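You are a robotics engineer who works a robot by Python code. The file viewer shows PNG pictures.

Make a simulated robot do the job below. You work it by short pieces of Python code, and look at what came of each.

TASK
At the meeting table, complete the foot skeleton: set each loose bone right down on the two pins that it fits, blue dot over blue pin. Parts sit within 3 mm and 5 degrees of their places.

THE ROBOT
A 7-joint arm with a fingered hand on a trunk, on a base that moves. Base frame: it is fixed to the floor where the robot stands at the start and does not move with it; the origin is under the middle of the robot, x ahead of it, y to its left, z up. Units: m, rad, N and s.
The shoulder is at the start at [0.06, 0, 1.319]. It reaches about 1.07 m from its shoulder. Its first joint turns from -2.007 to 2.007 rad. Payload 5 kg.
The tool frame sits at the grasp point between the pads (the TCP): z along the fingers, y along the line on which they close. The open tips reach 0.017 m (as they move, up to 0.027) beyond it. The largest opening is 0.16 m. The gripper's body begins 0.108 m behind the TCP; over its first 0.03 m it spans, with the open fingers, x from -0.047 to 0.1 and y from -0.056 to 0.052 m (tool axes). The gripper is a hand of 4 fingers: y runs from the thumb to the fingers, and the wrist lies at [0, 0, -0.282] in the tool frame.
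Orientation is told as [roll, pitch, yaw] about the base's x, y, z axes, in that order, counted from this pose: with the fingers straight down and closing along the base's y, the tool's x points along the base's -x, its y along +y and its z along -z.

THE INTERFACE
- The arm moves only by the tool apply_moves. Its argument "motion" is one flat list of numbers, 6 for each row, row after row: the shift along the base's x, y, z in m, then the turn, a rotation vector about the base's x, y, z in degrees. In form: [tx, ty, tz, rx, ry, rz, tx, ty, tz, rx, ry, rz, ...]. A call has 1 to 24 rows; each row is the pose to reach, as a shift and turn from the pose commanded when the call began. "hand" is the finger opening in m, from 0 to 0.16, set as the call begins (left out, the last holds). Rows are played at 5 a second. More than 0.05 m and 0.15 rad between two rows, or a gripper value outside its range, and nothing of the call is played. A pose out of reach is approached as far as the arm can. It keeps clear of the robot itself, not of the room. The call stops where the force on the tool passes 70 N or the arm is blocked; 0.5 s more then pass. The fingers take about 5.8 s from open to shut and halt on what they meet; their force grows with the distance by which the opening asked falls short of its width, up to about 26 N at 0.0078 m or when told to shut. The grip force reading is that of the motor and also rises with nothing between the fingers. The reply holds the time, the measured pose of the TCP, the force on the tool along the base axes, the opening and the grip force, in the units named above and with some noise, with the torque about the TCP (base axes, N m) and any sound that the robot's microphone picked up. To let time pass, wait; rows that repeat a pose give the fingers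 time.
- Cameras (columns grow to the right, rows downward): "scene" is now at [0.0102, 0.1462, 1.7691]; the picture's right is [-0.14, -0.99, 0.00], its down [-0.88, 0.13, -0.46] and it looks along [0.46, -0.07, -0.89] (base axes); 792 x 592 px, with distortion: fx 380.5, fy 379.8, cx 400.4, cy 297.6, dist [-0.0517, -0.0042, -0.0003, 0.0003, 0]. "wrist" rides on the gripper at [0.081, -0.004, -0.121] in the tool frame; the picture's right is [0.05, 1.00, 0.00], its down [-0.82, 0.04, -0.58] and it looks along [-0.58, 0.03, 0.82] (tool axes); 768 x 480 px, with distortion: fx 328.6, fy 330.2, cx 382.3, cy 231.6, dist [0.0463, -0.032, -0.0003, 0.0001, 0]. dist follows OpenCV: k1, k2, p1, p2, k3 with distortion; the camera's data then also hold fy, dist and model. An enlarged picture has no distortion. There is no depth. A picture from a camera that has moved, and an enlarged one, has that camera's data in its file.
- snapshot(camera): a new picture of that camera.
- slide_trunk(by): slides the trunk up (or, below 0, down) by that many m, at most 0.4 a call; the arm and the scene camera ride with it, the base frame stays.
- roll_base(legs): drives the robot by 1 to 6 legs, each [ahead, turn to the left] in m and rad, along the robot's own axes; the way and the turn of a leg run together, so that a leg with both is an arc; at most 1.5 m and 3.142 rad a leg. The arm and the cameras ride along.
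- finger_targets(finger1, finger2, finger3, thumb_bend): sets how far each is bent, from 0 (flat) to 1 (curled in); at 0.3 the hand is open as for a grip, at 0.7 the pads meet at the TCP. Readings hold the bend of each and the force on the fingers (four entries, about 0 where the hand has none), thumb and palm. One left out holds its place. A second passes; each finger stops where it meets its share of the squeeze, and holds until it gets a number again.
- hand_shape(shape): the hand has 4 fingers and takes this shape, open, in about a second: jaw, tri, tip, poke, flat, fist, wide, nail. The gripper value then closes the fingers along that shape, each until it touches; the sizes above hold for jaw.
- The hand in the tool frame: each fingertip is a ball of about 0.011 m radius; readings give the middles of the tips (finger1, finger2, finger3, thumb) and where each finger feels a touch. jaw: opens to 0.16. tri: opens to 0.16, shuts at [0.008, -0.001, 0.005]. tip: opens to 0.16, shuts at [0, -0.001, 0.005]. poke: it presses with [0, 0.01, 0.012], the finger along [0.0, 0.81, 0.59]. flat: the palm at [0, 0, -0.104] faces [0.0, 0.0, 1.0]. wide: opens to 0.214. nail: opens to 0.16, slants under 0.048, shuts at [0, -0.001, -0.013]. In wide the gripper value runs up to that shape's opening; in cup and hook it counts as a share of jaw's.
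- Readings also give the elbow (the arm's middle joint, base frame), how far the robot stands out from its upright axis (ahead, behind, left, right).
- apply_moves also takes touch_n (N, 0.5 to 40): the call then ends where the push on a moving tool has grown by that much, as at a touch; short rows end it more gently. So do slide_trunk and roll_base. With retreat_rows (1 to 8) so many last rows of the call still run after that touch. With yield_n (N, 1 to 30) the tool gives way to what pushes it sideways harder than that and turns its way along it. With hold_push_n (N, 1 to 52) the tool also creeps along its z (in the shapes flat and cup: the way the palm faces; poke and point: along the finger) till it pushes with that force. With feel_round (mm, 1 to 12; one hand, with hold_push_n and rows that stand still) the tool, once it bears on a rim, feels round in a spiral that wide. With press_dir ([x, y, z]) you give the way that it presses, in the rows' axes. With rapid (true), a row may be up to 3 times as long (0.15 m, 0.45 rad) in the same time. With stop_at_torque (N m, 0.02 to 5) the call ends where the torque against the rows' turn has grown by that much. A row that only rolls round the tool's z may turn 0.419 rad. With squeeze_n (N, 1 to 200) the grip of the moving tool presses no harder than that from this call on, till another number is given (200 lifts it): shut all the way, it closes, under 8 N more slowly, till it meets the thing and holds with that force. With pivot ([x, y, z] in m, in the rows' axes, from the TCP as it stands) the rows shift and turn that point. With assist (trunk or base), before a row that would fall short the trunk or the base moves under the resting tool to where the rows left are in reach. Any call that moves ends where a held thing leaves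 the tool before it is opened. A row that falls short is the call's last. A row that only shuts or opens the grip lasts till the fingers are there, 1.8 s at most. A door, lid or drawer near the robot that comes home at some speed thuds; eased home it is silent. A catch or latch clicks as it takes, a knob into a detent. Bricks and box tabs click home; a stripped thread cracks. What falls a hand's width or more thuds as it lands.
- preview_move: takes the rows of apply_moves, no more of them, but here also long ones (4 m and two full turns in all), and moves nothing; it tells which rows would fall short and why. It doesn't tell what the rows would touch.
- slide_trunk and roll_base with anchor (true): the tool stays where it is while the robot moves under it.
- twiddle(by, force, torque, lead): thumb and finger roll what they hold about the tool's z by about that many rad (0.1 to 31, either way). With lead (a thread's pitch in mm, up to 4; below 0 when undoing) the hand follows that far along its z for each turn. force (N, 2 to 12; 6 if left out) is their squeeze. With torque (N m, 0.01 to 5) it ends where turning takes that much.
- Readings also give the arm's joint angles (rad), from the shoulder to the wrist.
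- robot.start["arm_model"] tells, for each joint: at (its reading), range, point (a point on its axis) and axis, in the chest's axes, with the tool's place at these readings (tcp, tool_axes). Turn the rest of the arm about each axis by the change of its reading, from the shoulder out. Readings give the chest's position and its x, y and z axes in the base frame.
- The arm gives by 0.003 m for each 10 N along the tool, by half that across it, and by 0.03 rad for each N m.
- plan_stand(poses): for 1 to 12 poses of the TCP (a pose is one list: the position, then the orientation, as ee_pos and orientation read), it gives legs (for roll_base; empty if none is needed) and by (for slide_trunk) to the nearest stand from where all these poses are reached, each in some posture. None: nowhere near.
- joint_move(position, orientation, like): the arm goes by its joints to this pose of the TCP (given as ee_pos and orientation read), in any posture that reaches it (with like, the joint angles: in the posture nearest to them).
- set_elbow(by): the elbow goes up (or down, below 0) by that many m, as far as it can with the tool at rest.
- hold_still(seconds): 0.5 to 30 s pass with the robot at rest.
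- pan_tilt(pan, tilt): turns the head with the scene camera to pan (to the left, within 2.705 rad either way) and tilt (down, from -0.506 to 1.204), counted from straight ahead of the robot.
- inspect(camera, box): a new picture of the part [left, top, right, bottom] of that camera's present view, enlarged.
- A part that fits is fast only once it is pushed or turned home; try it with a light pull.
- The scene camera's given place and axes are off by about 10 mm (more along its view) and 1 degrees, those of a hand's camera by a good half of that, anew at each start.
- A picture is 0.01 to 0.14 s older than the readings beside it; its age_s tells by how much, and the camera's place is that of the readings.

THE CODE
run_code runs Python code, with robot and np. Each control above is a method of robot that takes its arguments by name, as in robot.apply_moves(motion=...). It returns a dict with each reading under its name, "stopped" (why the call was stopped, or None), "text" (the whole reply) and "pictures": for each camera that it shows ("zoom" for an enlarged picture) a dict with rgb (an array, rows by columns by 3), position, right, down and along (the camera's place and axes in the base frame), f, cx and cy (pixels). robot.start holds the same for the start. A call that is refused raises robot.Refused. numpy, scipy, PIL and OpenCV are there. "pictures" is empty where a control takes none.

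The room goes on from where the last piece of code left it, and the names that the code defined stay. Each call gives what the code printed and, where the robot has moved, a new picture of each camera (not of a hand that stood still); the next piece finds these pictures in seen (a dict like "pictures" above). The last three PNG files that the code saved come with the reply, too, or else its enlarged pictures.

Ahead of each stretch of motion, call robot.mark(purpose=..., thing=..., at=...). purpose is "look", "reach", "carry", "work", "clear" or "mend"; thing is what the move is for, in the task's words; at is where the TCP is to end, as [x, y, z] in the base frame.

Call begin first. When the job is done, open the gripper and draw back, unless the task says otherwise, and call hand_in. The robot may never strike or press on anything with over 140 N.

Request:
begin()

```text
The code runs in /workdir/runs/start0.
time_s: 0.0
ee_pos: [0.4545, -0.2573, 1.0357]
orientation: [0.001, 0.0, 0.0]
ft_force: [-0.4, 0.2, -0.6]
ft_torque: [-0.01, 0.02, -0.01]
gripper_width: 0.1602
grasp_force: 0.0
shape: jaw
bend: [0.3, 0.3, 0.3, 0.3]
finger forces: [0.0, 0.0, 0.0, 0.0, 0.0, 0.0]
fingertips: [[0.0295, 0.0899, 0.0074], [0.0004, 0.09, 0.0062], [-0.0298, 0.0905, 0.0071], [-0.0002, -0.0913, 0.0033]]
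joint angles: [0.721, 0.541, 0.164, 2.053, -0.326, 0.648, -2.182]
elbow: [0.2393, -0.1481, 1.63]
trunk travel left (down, up): [-0.928, 0.062]
robot x, y, heading: [0.0005, -0.0023, 0.002]
stands out: [0.52, 0.302, 0.345, 0.366]
chest position: [-0.0001, -0.0005, 1.3184]
chest axes: [[1.0, 0.0, 0.0], [0.0, 1.0, 0.0], [0.0, 0.0, 1.0]]
head pan, tilt: [-0.145, 1.089]
at 0 s; pictures: scene, wrist
```

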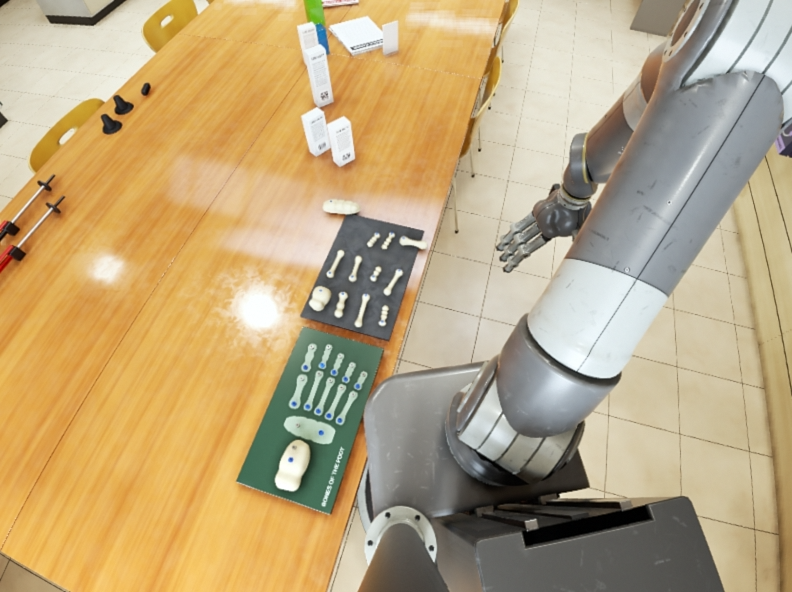

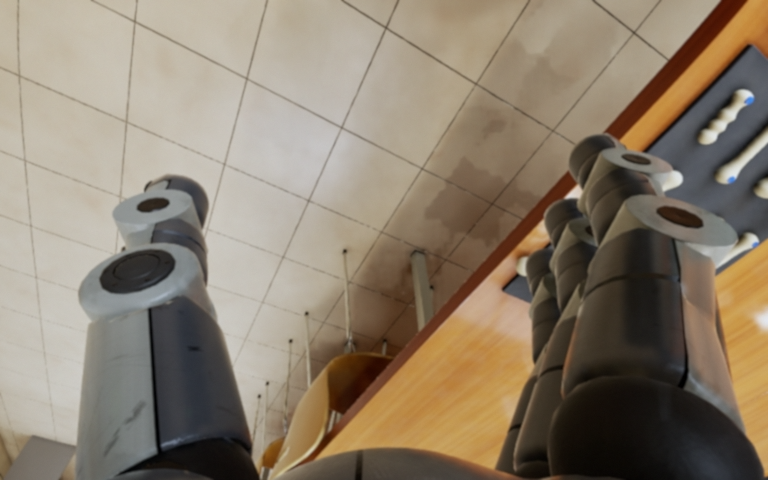

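```python
from PIL import Image
import cv2
print(robot.start.keys())
print(robot.start['arm_model'])
s=robot.start['pictures']['scene']
print({k:v for k,v in s.items() if k!='rgb'})
def save(p,name): Image.fromarray(p['rgb']).save(name)
z1=robot.inspect(camera='scene',box=[290,190,440,345])['pictures']['zoom']
z2=robot.inspect(camera='scene',box=[260,325,390,455])['pictures']['zoom']
z3=robot.inspect(camera='scene',box=[230,395,360,525])['pictures']['zoom']
for i,z in enumerate([z1,z2,z3]):
    save(z,f'z{i}.png'); print(z['rgb'].shape,{k:v for k,v in z.items() if k!='rgb'})
```

```text
dict_keys(['stopped', 'text', 'time_s', 'ee_pos', 'orientation', 'ft_force', 'ft_torque', 'gripper_width', 'grasp_force', 'shape', 'bend', 'finger forces', 'fingertips', 'joint angles', 'elbow', 'trunk travel left (down, up)', 'robot x, y, heading', 'stands out', 'chest position', 'chest axes', 'head pan, tilt', 'pictures', 'arm_model'])
{'at': [0.72047, 0.54158, 0.16424, 2.05286, -0.3262, 0.64822, -2.18096], 'range': [[-1.95477, 1.95477], [-0.31416, 2.70526], [-2.56563, 2.56563], [0.03491, 2.56563], [-2.86234, 2.86234], [-2.86234, 2.86234], [-3.00197, 3.00197]], 'point': [[0.0599, 0.0, -0.0999], [0.0599, 0.0, 0.0001], [0.1049, -0.0394, 0.0995], [0.2392, -0.1487, 0.3115], [0.3266, -0.1972, 0.2255], [0.4546, -0.2581, -0.0011], [0.4546, -0.2581, -0.0711]], 'axis': [[0.0, 0.0, -1.0], [0.6598, 0.7515, 0.0], [0.3873, -0.3401, 0.8569], [0.5455, 0.8338, 0.0843], [0.4789, -0.2276, -0.8478], [0.4962, 0.7097, -0.5002], [0.0, 0.0, -1.0]], 'slides': [False, False, False, False, False, False, False], 'tcp': [0.4547, -0.2581, -0.2828], 'tool_axes': [[-1.0, 0.0, 0.0], [0.0, 1.0, 0.0], [0.0, 0.0, -1.0]]}
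{'position': array([0.0102, 0.1462, 1.7691]), 'right': array([-0.1448, -0.9895,  0.    ]), 'down': array([-0.8765,  0.1283, -0.464 ]), 'along': array([ 0.4591, -0.0672, -0.8858]), 'f': 380.5, 'cx': 400.4, 'cy': 297.6, 'fy': 379.8, 'dist': array([-0.0517, -0.0042, -0.0003,  0.0003,  0.    ]), 'model': 'radial', 'age_s': 0.036}
(588, 792, 3) {'position': array([0.0102, 0.1462, 1.7691]), 'right': array([-0.1448, -0.9895,  0.    ]), 'down': array([-0.8765,  0.1283, -0.464 ]), 'along': array([ 0.4591, -0.0672, -0.8858]), 'f': 1428.9, 'cx': 530.4, 'cy': 408.3, 'age_s': 0.036}
(588, 792, 3) {'position': array([0.0102, 0.1462, 1.7691]), 'right': array([-0.1448, -0.9895,  0.    ]), 'down': array([-0.8765,  0.1283, -0.464 ]), 'along': array([ 0.4591, -0.0672, -0.8858]), 'f': 1680.5, 'cx': 734.5, 'cy': -121.4, 'age_s': 0.036}
(588, 792, 3) {'position': array([0.0102, 0.1462, 1.7691]), 'right': array([-0.1448, -0.9895,  0.    ]), 'down': array([-0.8765,  0.1283, -0.464 ]), 'along': array([ 0.4591, -0.0672, -0.8858]), 'f': 1624.5, 'cx': 858.7, 'cy': -418.7, 'age_s': 0.036}
at 0 s; pictures: z0.png, z1.png, z2.png
```

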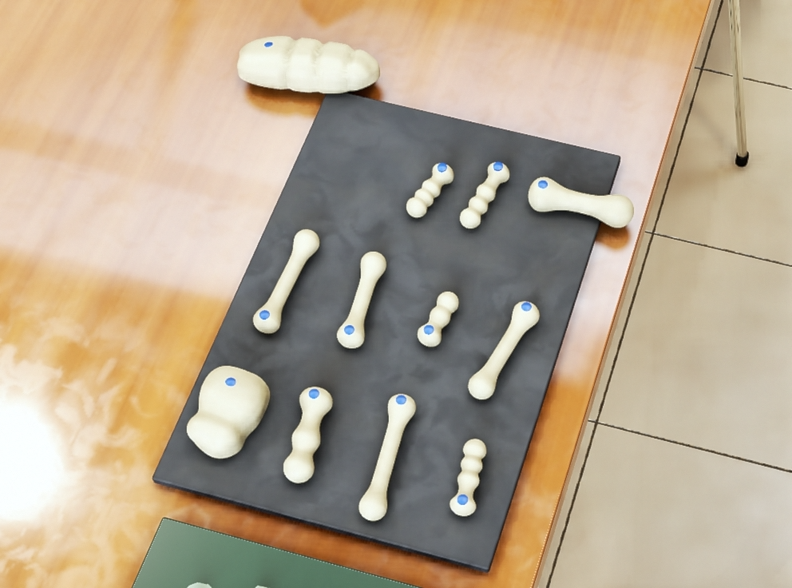

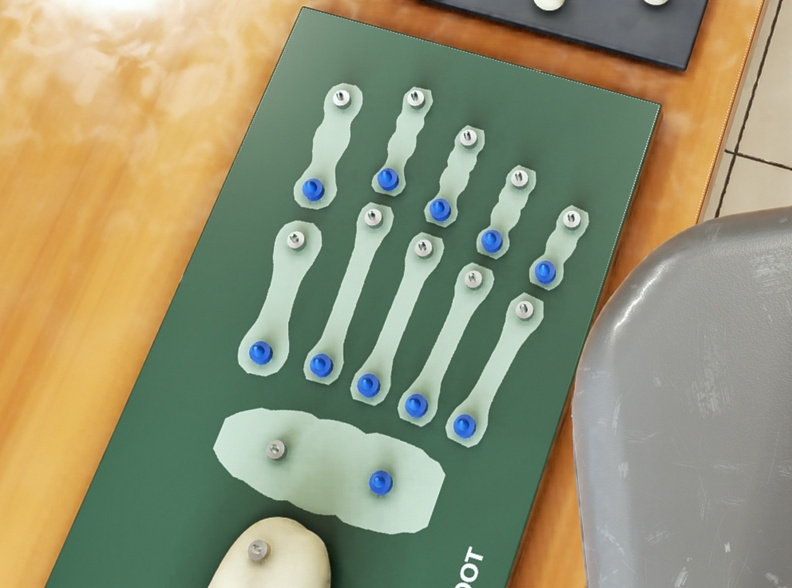

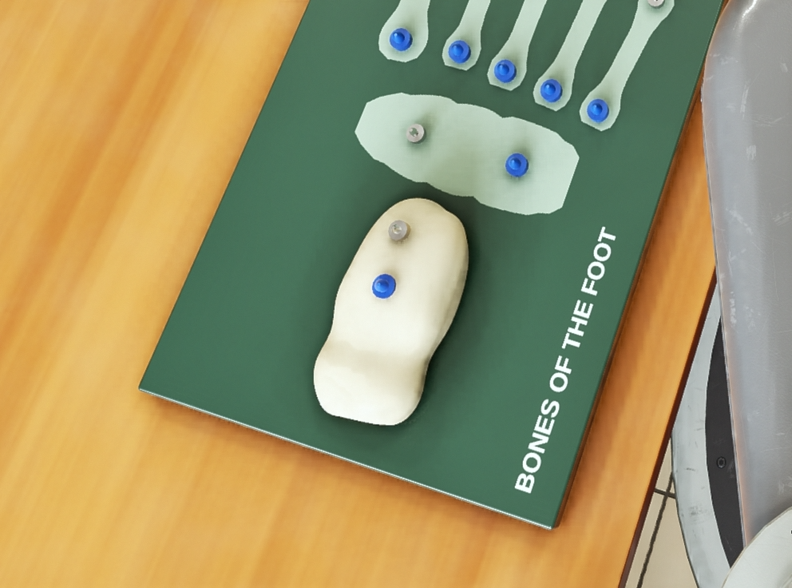

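```python
def zoom(box,cam='scene'):
    return robot.inspect(camera=cam,box=[float(b) for b in box])['pictures']['zoom']
a1=zoom([300,240,400,335]); a2=zoom([345,215,445,310]); a3=zoom([560,30,768,300],'wrist')
for i,z in enumerate([a1,a2,a3]):
    save(z,f'z{i}.png'); print(z['rgb'].shape,{k:v for k,v in z.items() if k!='rgb'})
print({k:v for k,v in robot.start['pictures']['wrist'].items() if k!='rgb'})
```

```text
(588, 792, 3) {'position': array([0.0102, 0.1462, 1.7691]), 'right': array([-0.1448, -0.9895,  0.    ]), 'down': array([-0.8765,  0.1283, -0.464 ]), 'along': array([ 0.4591, -0.0672, -0.8858]), 'f': 2337.6, 'cx': 707.0, 'cy': 356.0, 'age_s': 0.036}
(588, 792, 3) {'position': array([0.0102, 0.1462, 1.7691]), 'right': array([-0.1448, -0.9895,  0.    ]), 'down': array([-0.8765,  0.1283, -0.464 ]), 'along': array([ 0.4591, -0.0672, -0.8858]), 'f': 2342.3, 'cx': 429.2, 'cy': 510.9, 'age_s': 0.036}
(480, 768, 3) {'position': array([ 0.3732, -0.2618,  1.1564]), 'right': array([-5.110e-02,  9.987e-01,  8.000e-04]), 'down': array([0.8162, 0.0414, 0.5762]), 'along': array([ 0.5755,  0.0301, -0.8173]), 'f': 577.9, 'cx': 28.2, 'cy': 360.1, 'age_s': 0.017}
{'position': array([ 0.3732, -0.2618,  1.1564]), 'right': array([-5.110e-02,  9.987e-01,  8.000e-04]), 'down': array([0.8162, 0.0414, 0.5762]), 'along': array([ 0.5755,  0.0301, -0.8173]), 'f': 328.6, 'cx': 382.3, 'cy': 231.6, 'fy': 330.2, 'dist': array([ 0.0463, -0.032 , -0.0003,  0.0001,  0.    ]), 'model': 'radial', 'age_s': 0.017}
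at 0 s; pictures: z0.png, z1.png, z2.png
```

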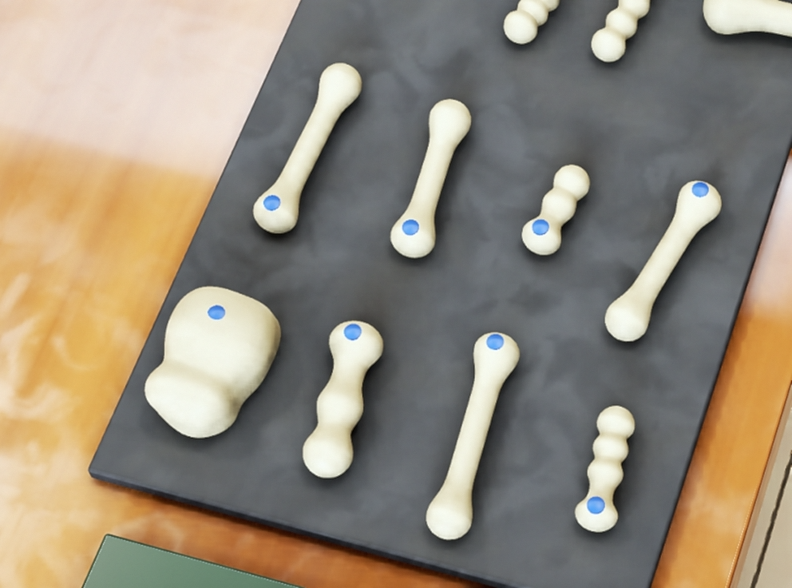

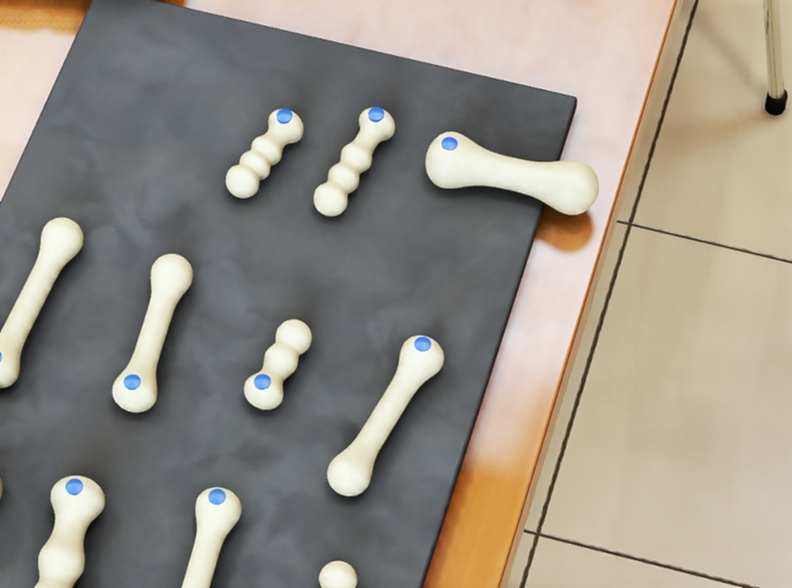

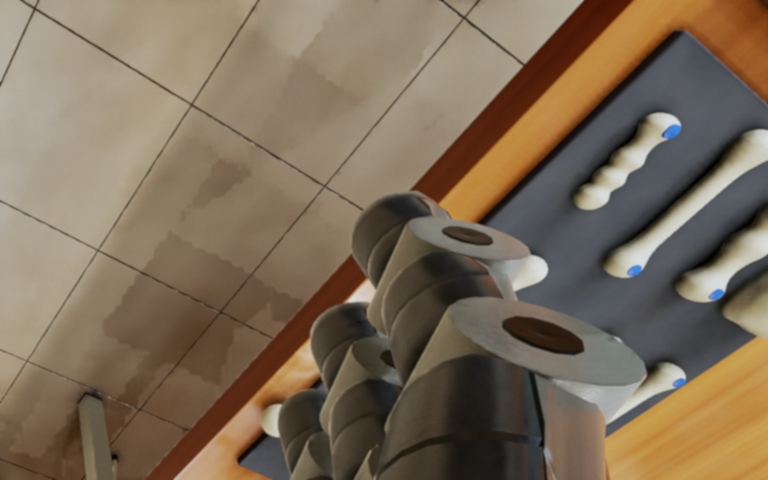

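```python
def ray(p,uv):
    uv=np.array(uv,float)
    fx=p['f']; fy=p.get('fy',fx)
    if 'dist' in p and p['dist'] is not None:
        K=np.array([[fx,0,p['cx']],[0,fy,p['cy']],[0,0,1]])
        xy=cv2.undistortPointsIter(uv.reshape(1,1,2),K,np.array(p['dist']),None,None,(3,50,1e-9)).ravel()
    else: xy=np.array([(uv[0]-p['cx'])/fx,(uv[1]-p['cy'])/fy])
    d=xy[0]*np.array(p['right'])+xy[1]*np.array(p['down'])+np.array(p['along'])
    return np.array(p['position'],float),d/np.linalg.norm(d)
def onz(p,uv,z):
    o,d=ray(p,uv); return o+d*(z-o[2])/d[2]
def tri(rays):
    A=np.zeros((3,3));b=np.zeros(3)
    for o,d in rays:
        M=np.eye(3)-np.outer(d,d);A+=M;b+=M@o
    x=np.linalg.solve(A,b)
    return x,[np.linalg.norm(np.cross(x-o,d)) for o,d in rays]
np.set_printoptions(precision=4,suppress=True,linewidth=160)
for u1,u2 in [((595.5,505),(672,131)),((495,341.5),(634,270.5)),((352.5,331.5),(716,294)),((410,227.5),(679,383))]:
    print(tri([ray(a1,u1),ray(a3,u2)]))
print(tri([ray(z1,(488,568)),ray(a3,(683,31))]))
print(tri([ray(z1,(620,156)),ray(a3,(238,462))]))
for z in [0.75]:
    print('mat',[onz(z1,u,z) for u in [(153,480),(488,568),(620,156),(328,89)]])
    print('board',[onz(z2,u,z) for u in [(303,7),(660,104)]],[onz(z3,u,z) for u in [(553,526),(139,387)]])
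    print('edge',[onz(s,u,z) for u in [(330,590),(400,350),(455,170),(490,50)]])
```

```text
(array([0.4444, 0.1329, 0.7922]), [np.float64(0.003302938102712991), np.float64(0.003302938102713085)])
(array([0.5351, 0.17  , 0.7927]), [np.float64(0.0029260393745632715), np.float64(0.0029260393745632017)])
(array([0.5484, 0.2359, 0.7962]), [np.float64(0.002852617785617968), np.float64(0.0028526177856181903)])
(array([0.5883, 0.202 , 0.8351]), [np.float64(0.006329818320164677), np.float64(0.006329818320164642)])
(array([0.3941, 0.1202, 0.7746]), [np.float64(0.003621612741868729), np.float64(0.003621612741868664)])
(array([ 0.7617, -0.0424,  0.7647]), [np.float64(0.0034594658433193333), np.float64(0.003459465843319098)])
mat [array([0.5184, 0.3711, 0.75  ]), array([0.4074, 0.1207, 0.75  ]), array([ 0.7769, -0.0464,  0.75  ]), array([0.8903, 0.2039, 0.75  ])]
board [array([0.4851, 0.3638, 0.75  ]), array([0.3842, 0.1396, 0.75  ])] [array([-0.0104,  0.3169,  0.75  ]), array([0.0911, 0.5433, 0.75  ])]
edge [array([-0.1636,  0.3293,  0.75  ]), array([0.373 , 0.0942, 0.75  ]), array([ 1.0374, -0.2083,  0.75  ]), array([ 1.8019, -0.5491,  0.75  ])]
at 0 s; pictures: none, as the robot has not moved
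```

```python
b1=zoom([295,338,375,398]); b2=zoom([283,368,363,428]); b3=zoom([265,410,345,495])
for i,z in enumerate([b1,b2,b3]):
    save(z,f'z{i}.png'); print(z['rgb'].shape,{k:v for k,v in z.items() if k in('f','cx','cy')})
```

```text
(588, 792, 3) {'f': 3675.5, 'cx': 1032.1, 'cy': -391.9}
(588, 792, 3) {'f': 3635.5, 'cx': 1142.6, 'cy': -675.5}
(588, 792, 3) {'f': 2510.8, 'cx': 1037.2, 'cy': -748.0}
at 0 s; pictures: z0.png, z1.png, z2.png
```

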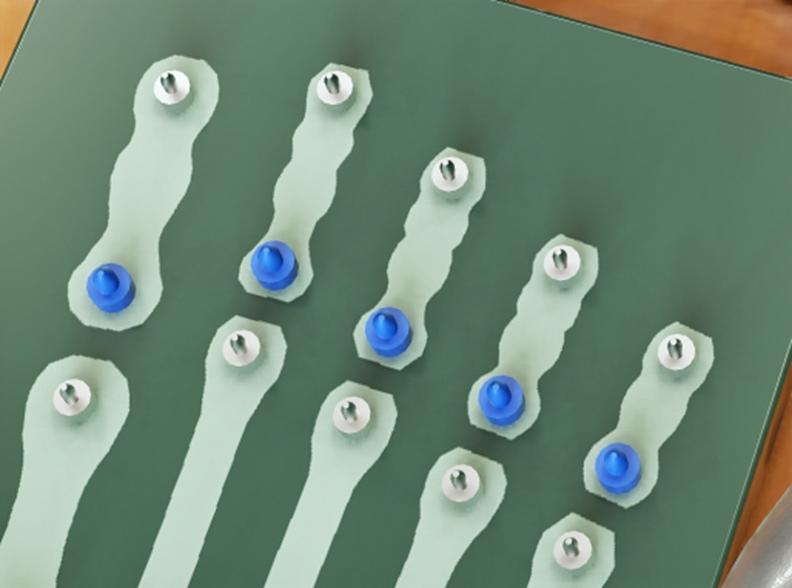

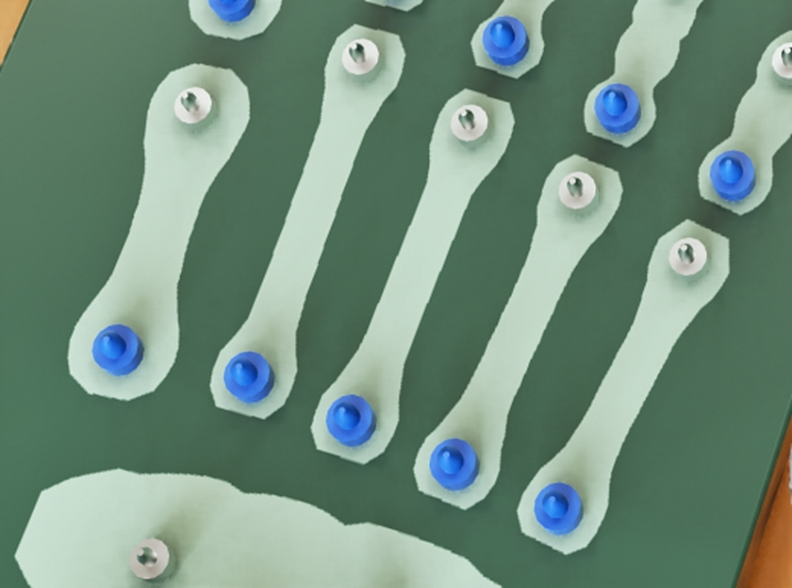

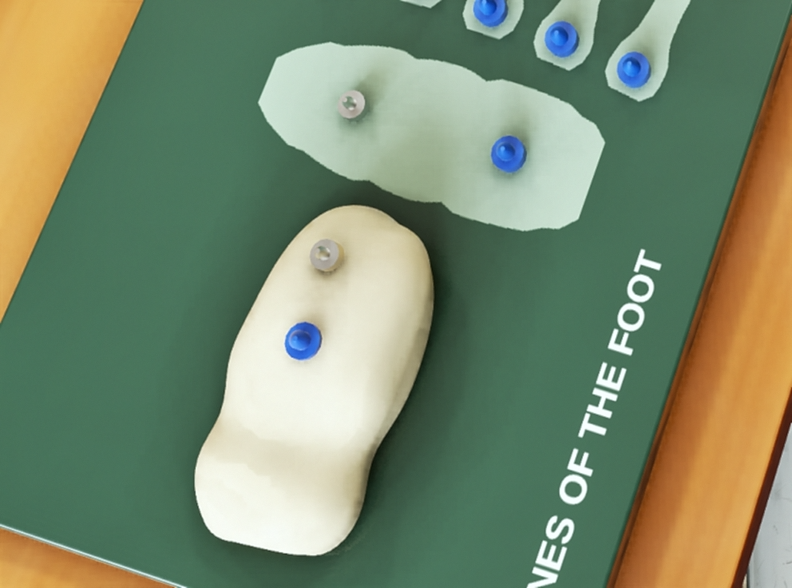

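```python
pins0={'T1':(b1,(110.5,286),(171.5,88)),'T2':(b1,(274,264),(334,88)),'T3':(b1,(388,330),(450,174)),'T4':(b1,(501,398),(562,263)),'T5':(b1,(618,466),(676,352)),
'M1':(b2,(117,349),(193,105)),'M2':(b2,(248,376),(360,56)),'M3':(b2,(351,419),(469,123)),'M4':(b2,(454,463),(577,190)),'M5':(b2,(558,507),(687.5,256.5)),
'TAR':(b3,(508.5,153),(350.5,104)),'TAL':(b3,(303,340.5),(325,255))}
for k,(p,ub,us) in pins0.items():
    z=0.783 if k!='TAL' else 0.82
    B=onz(p,ub,z);S=onz(p,us,z);d=S-B
    print(k,B,S,'L %.1f ang %.1f'%(1000*np.linalg.norm(d),np.degrees(np.arctan2(d[1],d[0]))))
bones0={'a':(a1,(275.5,211),(340,84)),'b':(a1,(413,236),(450,120)),'c':(a1,(541.5,236),(572,182)),'d':(a1,(699,202),(626.5,320)),
'e':(a1,(356,345),(327.5,454)),'f':(a1,(496.5,354),(449.5,516)),'g':(a1,(596.5,512),(616,424)),
'h':(a2,(285.5,126),(242.5,182)),'i':(a2,(376.5,124),(331,200)),'j':(a2,(453,160),(573,187)),'tal':(a1,(222,325),(195,400)),'tar':(z1,(240,58),(378,73))}
for k,(p,ub,us) in bones0.items():
    z=0.783
    B=onz(p,ub,z);S=onz(p,us,z);d=S-B
    print(k,B,S,'L %.1f ang %.1f'%(1000*np.linalg.norm(d),np.degrees(np.arctan2(d[1],d[0]))))
c1=zoom([312,185,372,230]); c2=zoom([296,276,356,322]);c3=zoom([330,340,630,590])
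for i,z in enumerate([c1,c2,c3]): save(z,f'z{i}.png')
```

```text
T1 [0.349  0.3539 0.783 ] [0.4046 0.335  0.783 ] L 58.7 ang -18.7
T2 [0.3488 0.3089 0.783 ] [0.398  0.2895 0.783 ] L 52.9 ang -21.5
T3 [0.3255 0.2788 0.783 ] [0.3677 0.2588 0.783 ] L 46.8 ang -25.4
T4 [0.302  0.2496 0.783 ] [0.3375 0.2299 0.783 ] L 40.6 ang -29.0
T5 [0.2788 0.2198 0.783 ] [0.3079 0.2012 0.783 ] L 34.5 ang -32.7
M1 [0.2556 0.3869 0.783 ] [0.3192 0.3652 0.783 ] L 67.2 ang -18.9
M2 [0.2434 0.3525 0.783 ] [0.3263 0.319  0.783 ] L 89.4 ang -22.0
M3 [0.2282 0.3259 0.783 ] [0.3031 0.2903 0.783 ] L 82.9 ang -25.4
M4 [0.213  0.2996 0.783 ] [0.2804 0.2623 0.783 ] L 77.0 ang -29.0
M5 [0.1979 0.2733 0.783 ] [0.258  0.2341 0.783 ] L 71.8 ang -33.1
TAR [0.1742 0.3216 0.783 ] [0.2005 0.3796 0.783 ] L 63.7 ang 65.7
TAL [0.1163 0.3887 0.82  ] [0.1431 0.3808 0.82  ] L 28.0 ang -16.5
a [0.6318 0.2699 0.783 ] [0.7023 0.233  0.783 ] L 79.6 ang -27.6
b [0.6077 0.2042 0.783 ] [0.6725 0.1799 0.783 ] L 69.2 ang -20.5
c [0.5986 0.1419 0.783 ] [0.6273 0.1235 0.783 ] L 34.1 ang -32.7
d [0.6067 0.0629 0.783 ] [0.5462 0.1068 0.783 ] L 74.8 ang 144.0
e [0.5514 0.2363 0.783 ] [0.4959 0.2538 0.783 ] L 58.2 ang 162.5
f [0.5369 0.1705 0.783 ] [0.4563 0.2006 0.783 ] L 86.0 ang 159.5
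g [0.4485 0.1334 0.783 ] [0.4918 0.1188 0.783 ] L 45.8 ang -18.6
h [0.7557 0.1126 0.783 ] [0.7236 0.1386 0.783 ] L 41.3 ang 141.0
i [0.7501 0.0656 0.783 ] [0.7059 0.0951 0.783 ] L 53.1 ang 146.3
j [0.7217 0.0297 0.783 ] [ 0.696  -0.0287  0.783 ] L 63.7 ang -113.8
tal [0.5716 0.2991 0.783 ] [0.5331 0.3137 0.783 ] L 41.2 ang 159.2
tar [0.9086 0.277  0.783 ] [0.8736 0.1566 0.783 ] L 125.4 ang -106.2
at 0 s; pictures: z0.png, z1.png, z2.png
```

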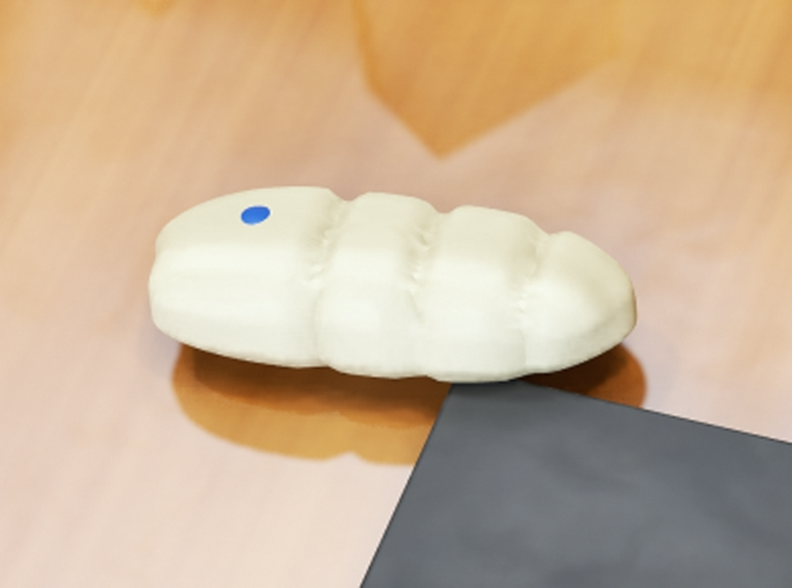

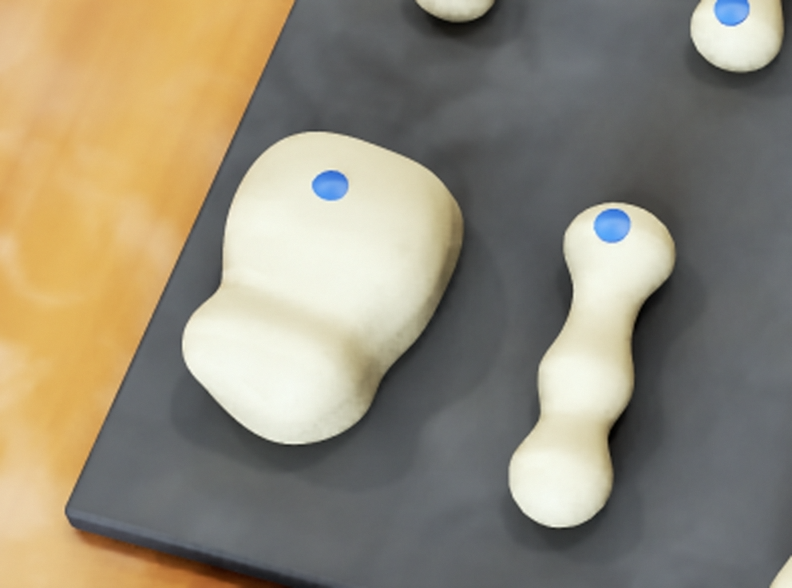

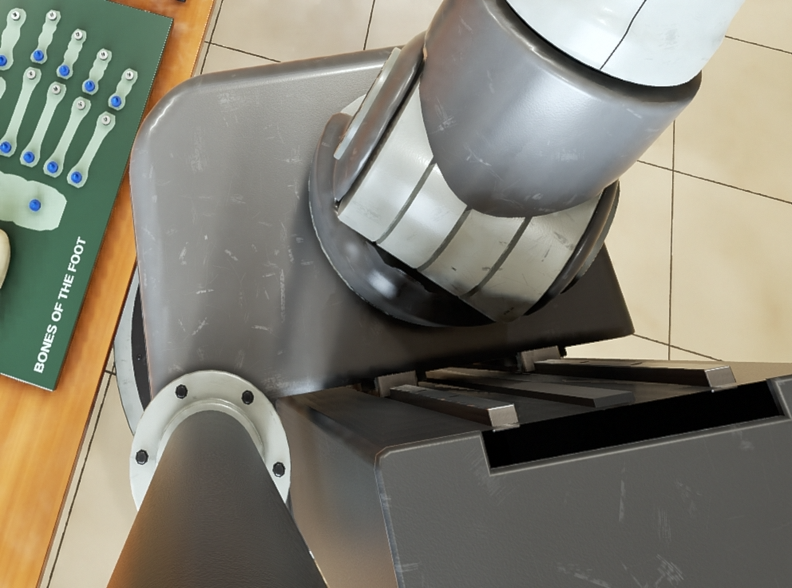

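```python
w=robot.start['pictures']['wrist']
print('leg',onz(w,(418,255),0),'chair legs',onz(w,(345,252),0),onz(w,(307,314),0), onz(s,(456,232),0))
for z in [0.1,0.2,0.3]: print('base ring',onz(c3,(113,360),z),onz(c3,(133,270),z),onz(c3,(135,430),z))
for z in [1.15,1.2]: print('plate',onz(c3,(150,100),z),onz(c3,(400,48),z),onz(c3,(632,335),z))
poses=[[0.89,0.217,0.79,0,0,1.3],[0.13,0.385,0.86,0,0,-0.3],[0.71,0.0,0.785,0,0,1.1],[0.29,0.21,0.79,0,0,-0.5]]
try:
    r=robot.plan_stand(poses=poses); print(r)
except Exception as e: print(e)
h1=zoom([485,170,605,285]); save(h1,'z0.png')
h2=zoom([0,100,400,480],'wrist'); save(h2,'z1.png')
```

```text
leg [ 1.3082 -0.0511  0.    ] chair legs [ 1.3075 -0.3811  0.    ] [ 1.7278 -0.5832  0.    ] [ 1.3053 -0.3685  0.    ]
base ring [0.0061 0.3191 0.1   ] [0.1464 0.2692 0.1   ] [-0.104   0.2915  0.1   ]
base ring [0.0064 0.3088 0.2   ] [0.1382 0.2618 0.2   ] [-0.0971  0.2828  0.2   ]
base ring [0.0066 0.2984 0.3   ] [0.1301 0.2545 0.3   ] [-0.0903  0.2741  0.3   ]
plate [0.1757 0.1672 1.15  ] [ 0.1879 -0.0288  1.15  ] [-0.0267 -0.1317  1.15  ]
plate [0.1623 0.1655 1.2   ] [ 0.1736 -0.0147  1.2   ] [-0.0237 -0.1093  1.2   ]
{'stopped': None, 'text': 'legs: [[0.0, -0.244], [0.3092, 0.0], [0.0, 0.244]]\nby: -0.1', 'legs': [[0.0, -0.244], [0.3092, 0.0], [0.0, 0.244]], 'by': -0.1, 'pictures': {}}
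at 0 s; pictures: scene, wrist, z0.png, z1.png
```

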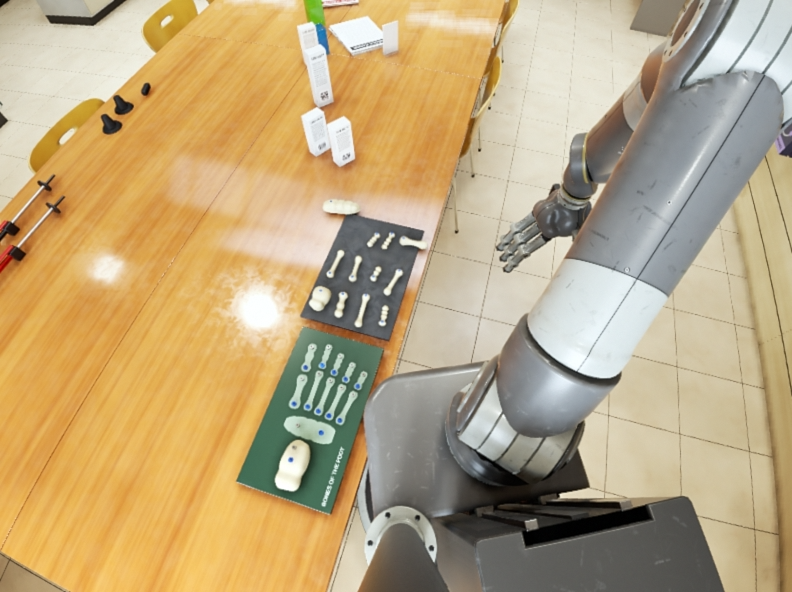

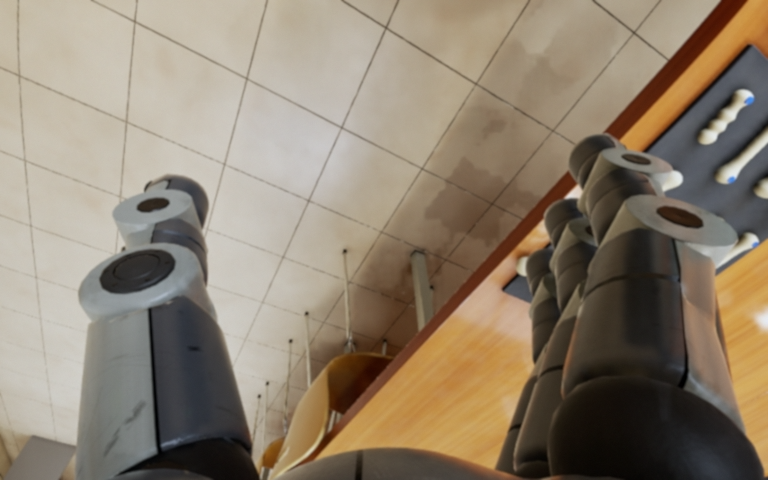

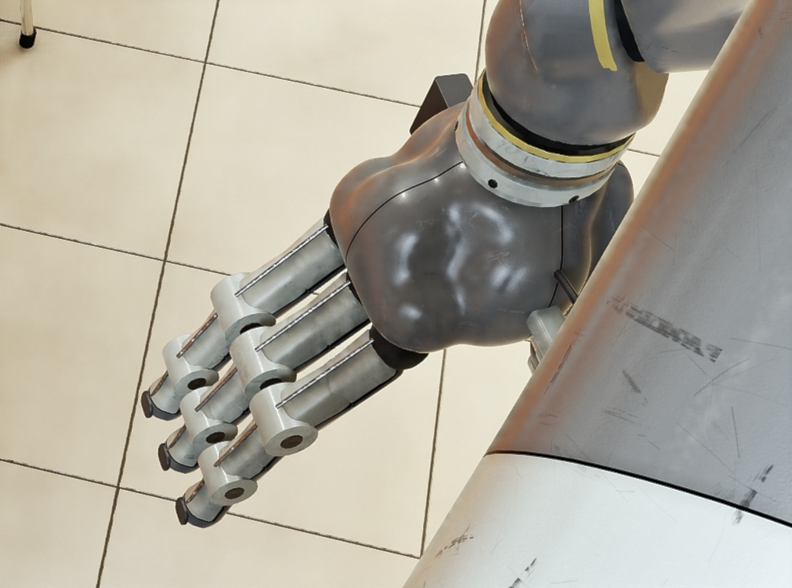

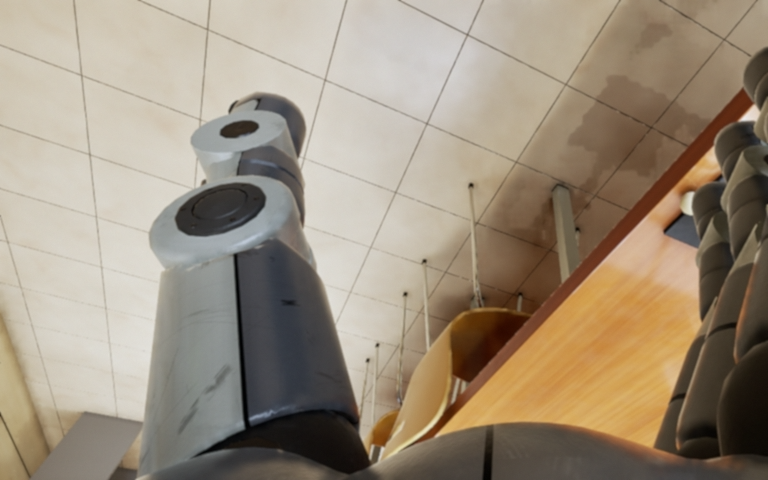

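```python
print('wall',onz(s,(735,200),0),onz(s,(770,500),0))
V0={'a1':a1,'a2':a2,'b1':b1,'b2':b2,'b3':b3,'c1':c1,'c2':c2,'z1':z1,'z2':z2,'z3':z3,'a3':a3}
robot.mark(purpose='reach',thing='loose bones',at=[0.75,-0.065,1.036])
r=robot.roll_base(legs=[[0,-0.69],[0.32,0],[0,1.475]])
print(r['text']); last=r
```

```text
wall [ 1.3181 -2.224   0.    ] [-0.3035 -1.4479  0.    ]
time_s: 7.5
ee_pos: [0.7486, -0.063, 1.0354]
orientation: [-0.001, 0.001, 0.796]
ft_force: [-0.4, 0.0, 0.0]
ft_torque: [-0.01, 0.02, 0.01]
gripper_width: 0.1602
grasp_force: 0.0
shape: jaw
bend: [0.3, 0.3, 0.3, 0.3]
finger forces: [0.0, 0.0, 0.0, 0.1, 0.2, 0.1]
fingertips: [[0.0303, 0.0895, 0.0065], [0.0002, 0.0904, 0.0067], [-0.0289, 0.0902, 0.0054], [-0.0002, -0.0913, 0.0033]]
joint angles: [0.719, 0.541, 0.164, 2.054, -0.328, 0.646, -2.178]
elbow: [0.5181, -0.1373, 1.6309]
trunk travel left (down, up): [-0.928, 0.062]
robot x, y, heading: [0.2467, -0.2069, 0.799]
stands out: [0.519, 0.302, 0.345, 0.366]
chest position: [0.2474, -0.2072, 1.3181]
chest axes: [[0.6995, 0.7146, 0.0], [-0.7146, 0.6995, 0.0001], [0.0, -0.0001, 1.0]]
head pan, tilt: [-0.145, 1.089]
at 8 s; pictures: scene, wrist
```

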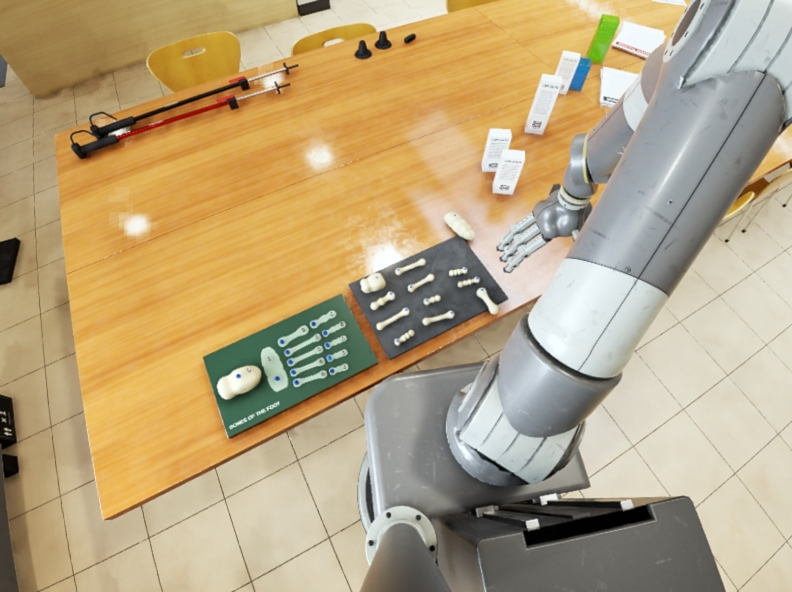

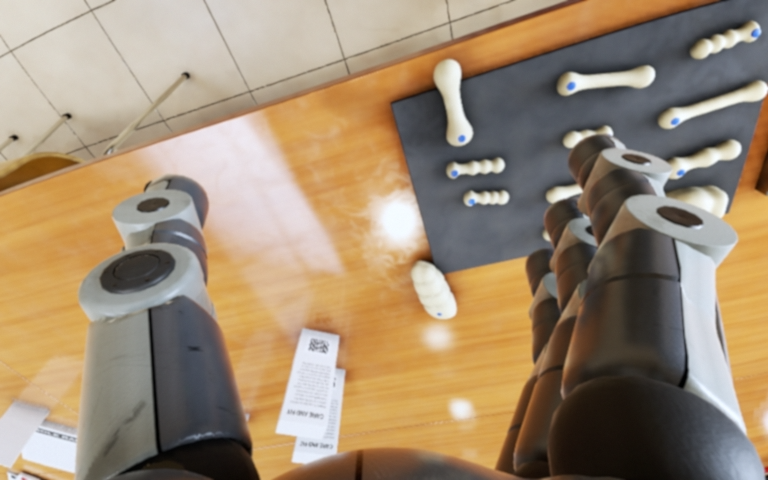

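```python
from scipy.spatial.transform import Rotation as Rot, Slerp
from scipy.optimize import least_squares
from scipy import ndimage as ndi
def camR(p):
    M=np.array([p['right'],p['down'],p['along']],float).T
    U,_,Vt=np.linalg.svd(M); return U@Vt
CAL={'scene':np.zeros(6),'wrist':np.zeros(6)}
def pose(p,cam=None,cal=None):
    R=camR(p);o=np.array(p['position'],float)
    cam=cam or p.get('cam')
    if cal is None: cal=CAL[cam] if cam else np.zeros(6)
    return o+R@cal[:3],R@Rot.from_rotvec(cal[3:]).as_matrix()
def proj(p,X,cam=None):
    o,R=pose(p,cam);q=(np.atleast_2d(X)-o)@R
    x=q[:,0]/q[:,2];y=q[:,1]/q[:,2]
    if 'dist' in p:
        k1,k2,p1,p2,k3=p['dist'];r2=x*x+y*y;f=1+k1*r2+k2*r2*r2
        x,y=x*f+2*p1*x*y+p2*(r2+2*x*x),y*f+p1*(r2+2*y*y)+2*p2*x*y
    uv=np.stack([p['f']*x+p['cx'],p.get('fy',p['f'])*y+p['cy']],1)
    return uv[0] if np.ndim(X)==1 else uv
def nrm(p,uv):
    uv=np.array(uv,float);fx=p['f'];fy=p.get('fy',fx)
    if 'dist' in p:
        K=np.array([[fx,0,p['cx']],[0,fy,p['cy']],[0,0,1]])
        return cv2.undistortPointsIter(uv.reshape(-1,1,2),K,np.array(p['dist']),None,None,(3,50,1e-9)).reshape(uv.shape)
    return (uv-[p['cx'],p['cy']])/[fx,fy]
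def ray(p,uv):
    o,R=pose(p);d=R@np.r_[nrm(p,uv),1];return o,d/np.linalg.norm(d)
SIZE={'scene':(792,592),'wrist':(768,480)}
def snap(cam):
    p=robot.snapshot(camera=cam)['pictures'][cam];p['cam']=cam;return p
def zoom(box,cam='scene'):
    p=robot.inspect(camera=cam,box=[float(b) for b in box])['pictures']['zoom'];p['cam']=cam;return p
def zoom_at(full,X,mag=6):
    cam=full['cam'];W,H=SIZE[cam];u,v=proj(full,np.array(X,float));w_,h_=W/mag,H/mag
    if not(0<u<W and 0<v<H): return None
    l=np.clip(u-w_/2,0,W-w_);t=np.clip(v-h_/2,0,H-h_)
    return zoom([l,t,l+w_,t+h_],cam)
def bluemask(p):
    im=p['rgb'].astype(float);return (im[...,2]-im[...,0])/(im[...,2]+im[...,0]+25)
def find_dot(p,X,tol=0.02):
    b=cv2.GaussianBlur(p['rgb'][...,2].astype(float)-p['rgb'][...,0],(0,0),0.7)
    m=(bluemask(p)>0.2)&(b>45);lab,n=ndi.label(m)
    o,R=pose(p);dep=(np.array(X)-o)@R[:,2];sc=p['f']/dep;uv=proj(p,np.array(X));best=None
    for i in range(1,n+1):
        mm=lab==i;A=mm.sum()
        if A<0.15*np.pi*(0.0035*sc)**2: continue
        c=np.array(ndi.center_of_mass(mm))[::-1];d=np.linalg.norm(c-uv)/sc
        if d<tol and(best is None or d<best[0]): best=(d,mm)
    if best is None: return None
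    mm=best[1];k=max(3,int(0.0012*sc));big=ndi.binary_dilation(mm,iterations=k);ring=big&~ndi.binary_dilation(mm,iterations=k-1)
    if big[0].any() or big[-1].any() or big[:,0].any() or big[:,-1].any(): return None
    th=(np.median(b[ring])+np.median(b[mm]))/2
    m2=ndi.binary_fill_holes((b>th)&big);c=np.array(ndi.center_of_mass(m2))[::-1]
    cs,_=cv2.findContours(m2.astype(np.uint8),cv2.RETR_EXTERNAL,cv2.CHAIN_APPROX_NONE);cc=max(cs,key=len)[:,0].astype(float)
    P=np.array([onz(p,u,X[2])[:2] for u in cc]);e=cv2.fitEllipse(((P-P.mean(0))*1000).astype(np.float32))
    return c,np.round(np.array(e[1])+1000/sc,1)
for k,v in V0.items(): v['cam']='wrist' if k=='a3' else 'scene'
DOT={}
for k,(p,u) in {'a':(a1,(272,203)),'b':(a1,(410,227)),'c':(a1,(540,227)),'d':(a1,(700,189)),'e':(a1,(352,331)),'f':(a1,(495,341)),'g':(a1,(595,505)),'h':(a2,(284,116)),'i':(a2,(376,114)),'j':(a2,(449,143)),'tal':(c2,(330,185)),'tar':(c1,(255,214))}.items():
    DOT[k]=onz(p,u,0.793 if len(k)==1 else 0.81)
OBS=[]
def addobs(view,name,p,uv): OBS.append(dict(view=view,name=name,cam=p['cam'],p={k:v for k,v in p.items() if k!='rgb'},xy=nrm(p,uv)))
for k in DOT:
    p={'h':a2,'i':a2,'j':a2,'tal':c2,'tar':c1}.get(k,a1);f=find_dot(p,DOT[k]);print('s0',k,f);addobs('s0',k,p,f[0])
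for k in 'gfe':
    f=find_dot(a3,DOT[k]);print('w0',k,f)
    if f: addobs('w0',k,a3,f[0])
PICS={}
def scan_dots(view,full,names,tol=0.02,mag=6):
    for k in names:
        z=zoom_at(full,DOT[k],mag)
        if z is None: continue
        f=find_dot(z,DOT[k],tol);PICS[view,k]=z
        ok=f is not None and min(f[1])>6.2 and max(f[1])<10
        print(view,k,f,ok)
        if ok: addobs(view,k,z,f[0])
fs=snap('scene');fw=snap('wrist')
scan_dots('s1',fs,DOT);scan_dots('w1',fw,DOT)
d1=zoom([272,302,362,394]);d2=zoom([210,340,300,410]);
save(d1,'z0.png');save(d2,'z1.png');save(PICS['w1','tar'],'z2.png')
```

```text
s0 a (array([271.2843, 202.4314]), array([8.1, 9.1]))
s0 b (array([409.9109, 226.9109]), array([8.1, 8.8]))
s0 c (array([539.8374, 226.8325]), array([8.2, 8.7]))
s0 d (array([699.5773, 189.    ]), array([8. , 8.7]))
s0 e (array([352.0138, 331.5069]), array([8.2, 8.7]))
s0 f (array([494.5652, 341.4686]), array([7.9, 8.5]))
s0 g (array([595.2125, 504.95  ]), array([8. , 8.8]))
s0 h (array([283.8906, 115.474 ]), array([ 7.9, 10.2]))
s0 i (array([375.6769, 113.641 ]), array([ 8.1, 10.2]))
s0 j (array([449.0476, 143.    ]), array([8.2, 8.4]))
s0 tal (array([329.8789, 185.1467]), array([7.7, 8.4]))
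s0 tar (array([254.6579, 214.5658]), array([5.5, 7.6]))
w0 g (array([672.2529, 131.3353]), array([8.3, 9.3]))
w0 f (array([634.9909, 270.1727]), array([7.9, 9.6]))
w0 e (array([716.7477, 294.0467]), array([8.3, 9.7]))
s1 a (array([384.6243, 292.8011]), array([8.1, 8.7])) True
s1 b (array([384.0412, 292.2784]), array([8.2, 8.7])) True
s1 c (array([384.5821, 291.7413]), array([8. , 8.6])) True
s1 d (array([382.2233, 290.9515]), array([8.1, 8.3])) True
s1 e (array([381.8159, 292.8756]), array([8.3, 8.6])) True
s1 f (array([382.4712, 291.4856]), array([8.1, 8.5])) True
s1 g (array([384.5042, 290.3708]), array([8.2, 8.6])) True
s1 h (array([383.7459, 293.5946]), array([7.9, 9.3])) True
s1 i (array([383.359 , 292.7846]), array([7.8, 9.5])) True
s1 j (array([378.5521, 291.7031]), array([8.2, 8.5])) True
s1 tal (array([384.2426, 293.1953]), array([7.5, 8.2])) True
s1 tar (array([387.9294, 296.8118]), array([5.5, 7.6])) False
w1 a None False
w1 b None False
w1 c None False
w1 d (array([423.757 , 210.8053]), array([8.3, 8.6])) True
w1 e (array([435.644 , 224.5482]), array([8.3, 8.9])) True
w1 f (array([415.1466, 222.3486]), array([8.2, 8.8])) True
w1 g (array([655.0144, 206.8705]), array([8.2, 9.6])) True
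w1 h (array([398.6788, 219.4637]), array([8.3, 8.6])) True
w1 i (array([398.9631, 216.6112]), array([8.3, 8.5])) True
w1 j (array([441.9401, 209.407 ]), array([8.4, 8.6])) True
w1 tal None False
w1 tar (array([366.1146, 218.2149]), array([5.3, 8.4])) False
at 8 s; pictures: z0.png, z1.png, z2.png
```

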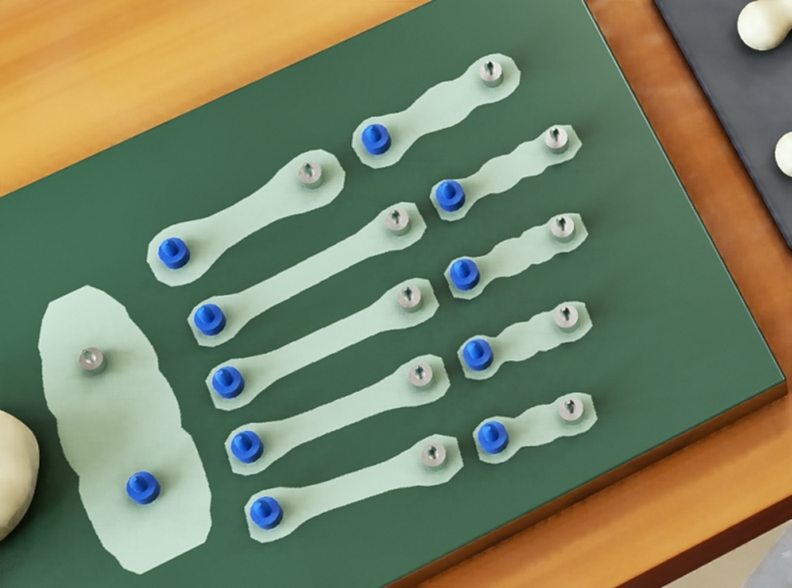

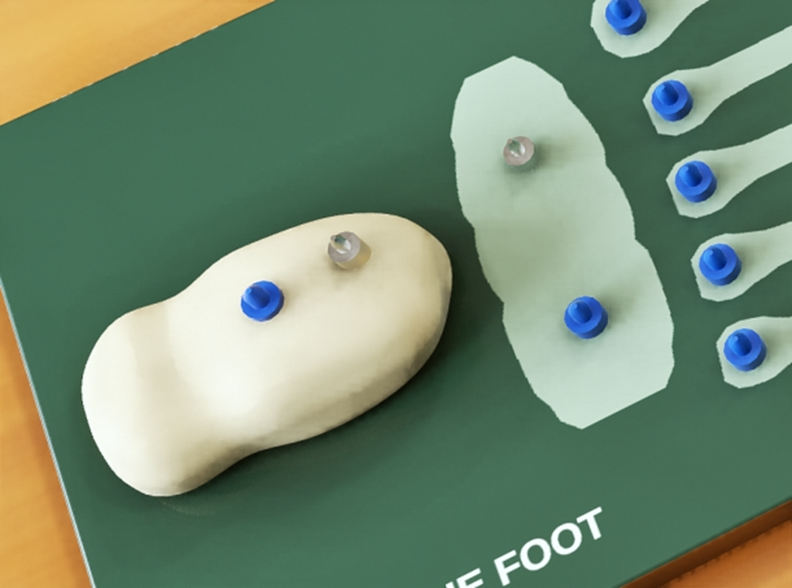

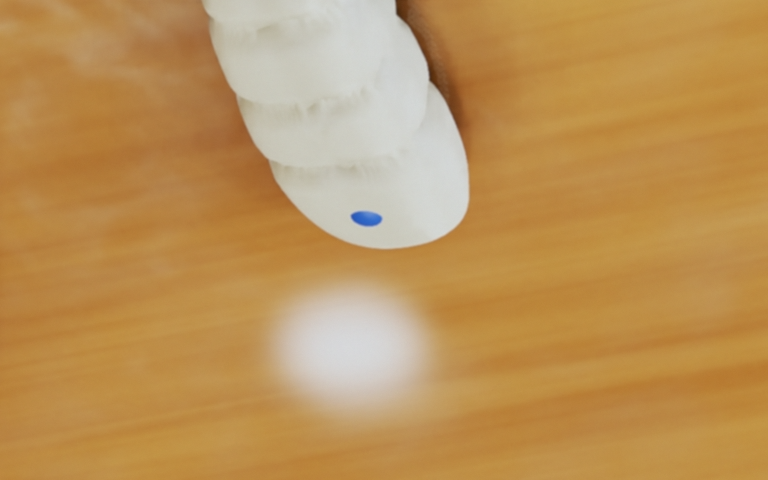

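```python
V1={'d1':d1,'d2':d2,'d3':zoom([300,302,372,380]),'d4':zoom([268,320,340,395]),'mat':zoom([340,228,520,365]),'board':zoom([195,288,385,445]),'wmat':fw}
robot.mark(purpose='reach',thing='loose bone (first metatarsal)',at=[0.749,-0.063,0.905])
r=robot.slide_trunk(by=-0.13);print(r['stopped'],r['ee_pos'])
fs=snap('scene');fw=snap('wrist')
scan_dots('s2',fs,DOT);scan_dots('w2',fw,DOT)
r=robot.hand_shape(shape='tip');print(r['text']);last=r
```

```text
None [0.7489, -0.062, 0.9053]
s2 a (array([384.4091, 292.2136]), array([8.2, 8.8])) True
s2 b (array([383.692 , 291.4895]), array([8.2, 8.8])) True
s2 c (array([384.496, 290.68 ]), array([8.1, 8.8])) True
s2 d (array([381.1226, 290.2107]), array([8.2, 8.6])) True
s2 e (array([381.5691, 290.8659]), array([8.2, 8.8])) True
s2 f (array([382.4701, 290.1952]), array([8. , 8.4])) True
s2 g (array([384.0305, 288.8508]), array([8.1, 8.6])) True
s2 h (array([383.0357, 293.0134]), array([7.8, 9.5])) True
s2 i (array([382.2603, 292.5   ]), array([8. , 9.7])) True
s2 j (array([376.8979, 290.2638]), array([8.2, 8.6])) True
s2 tal (array([383.9029, 292.3592]), array([7.5, 8.4])) True
s2 tar (array([386.8495, 298.7849]), array([5.3, 7.4])) False
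w2 a None False
w2 b None False
w2 c (array([397.6859, 205.503 ]), array([8.2, 9.1])) True
w2 d (array([431.721 , 195.8835]), array([8.2, 8.8])) True
w2 h (array([400.7427, 204.6132]), array([8.3, 8.8])) True
w2 i (array([403.8892, 201.3015]), array([8.3, 8.7])) True
w2 j (array([471.0056, 203.7202]), array([8.5, 8.7])) True
w2 tar (array([357.6942, 193.1454]), array([4.4, 8.6])) False
time_s: 10.6
ee_pos: [0.7488, -0.0619, 0.905]
orientation: [-0.001, -0.002, 0.794]
ft_force: [-0.4, -1.0, 0.7]
ft_torque: [-0.01, -0.03, 0.02]
gripper_width: 0.1602
grasp_force: 0.1
shape: tip
bend: [0.02, 0.3, 0.02, 0.25]
finger forces: [0.0, 0.1, 0.1, 0.0, 0.1, 0.0]
fingertips: [[0.0301, 0.1241, -0.0142], [0.0002, 0.0904, 0.0067], [-0.0295, 0.1234, -0.0133], [0.0008, -0.0924, 0.0037]]
joint angles: [0.719, 0.541, 0.164, 2.054, -0.325, 0.648, -2.18]
elbow: [0.5207, -0.1399, 1.4992]
trunk travel left (down, up): [-0.798, 0.192]
robot x, y, heading: [0.2467, -0.2069, 0.797]
stands out: [0.52, 0.302, 0.345, 0.366]
chest position: [0.2472, -0.2064, 1.1867]
chest axes: [[0.7004, 0.7138, -0.0001], [-0.7138, 0.7004, 0.0], [0.0001, 0.0, 1.0]]
head pan, tilt: [-0.145, 1.089]
at 11 s; pictures: scene, wrist, 072_zoom.png, 073_zoom.png, 074_zoom.png
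```

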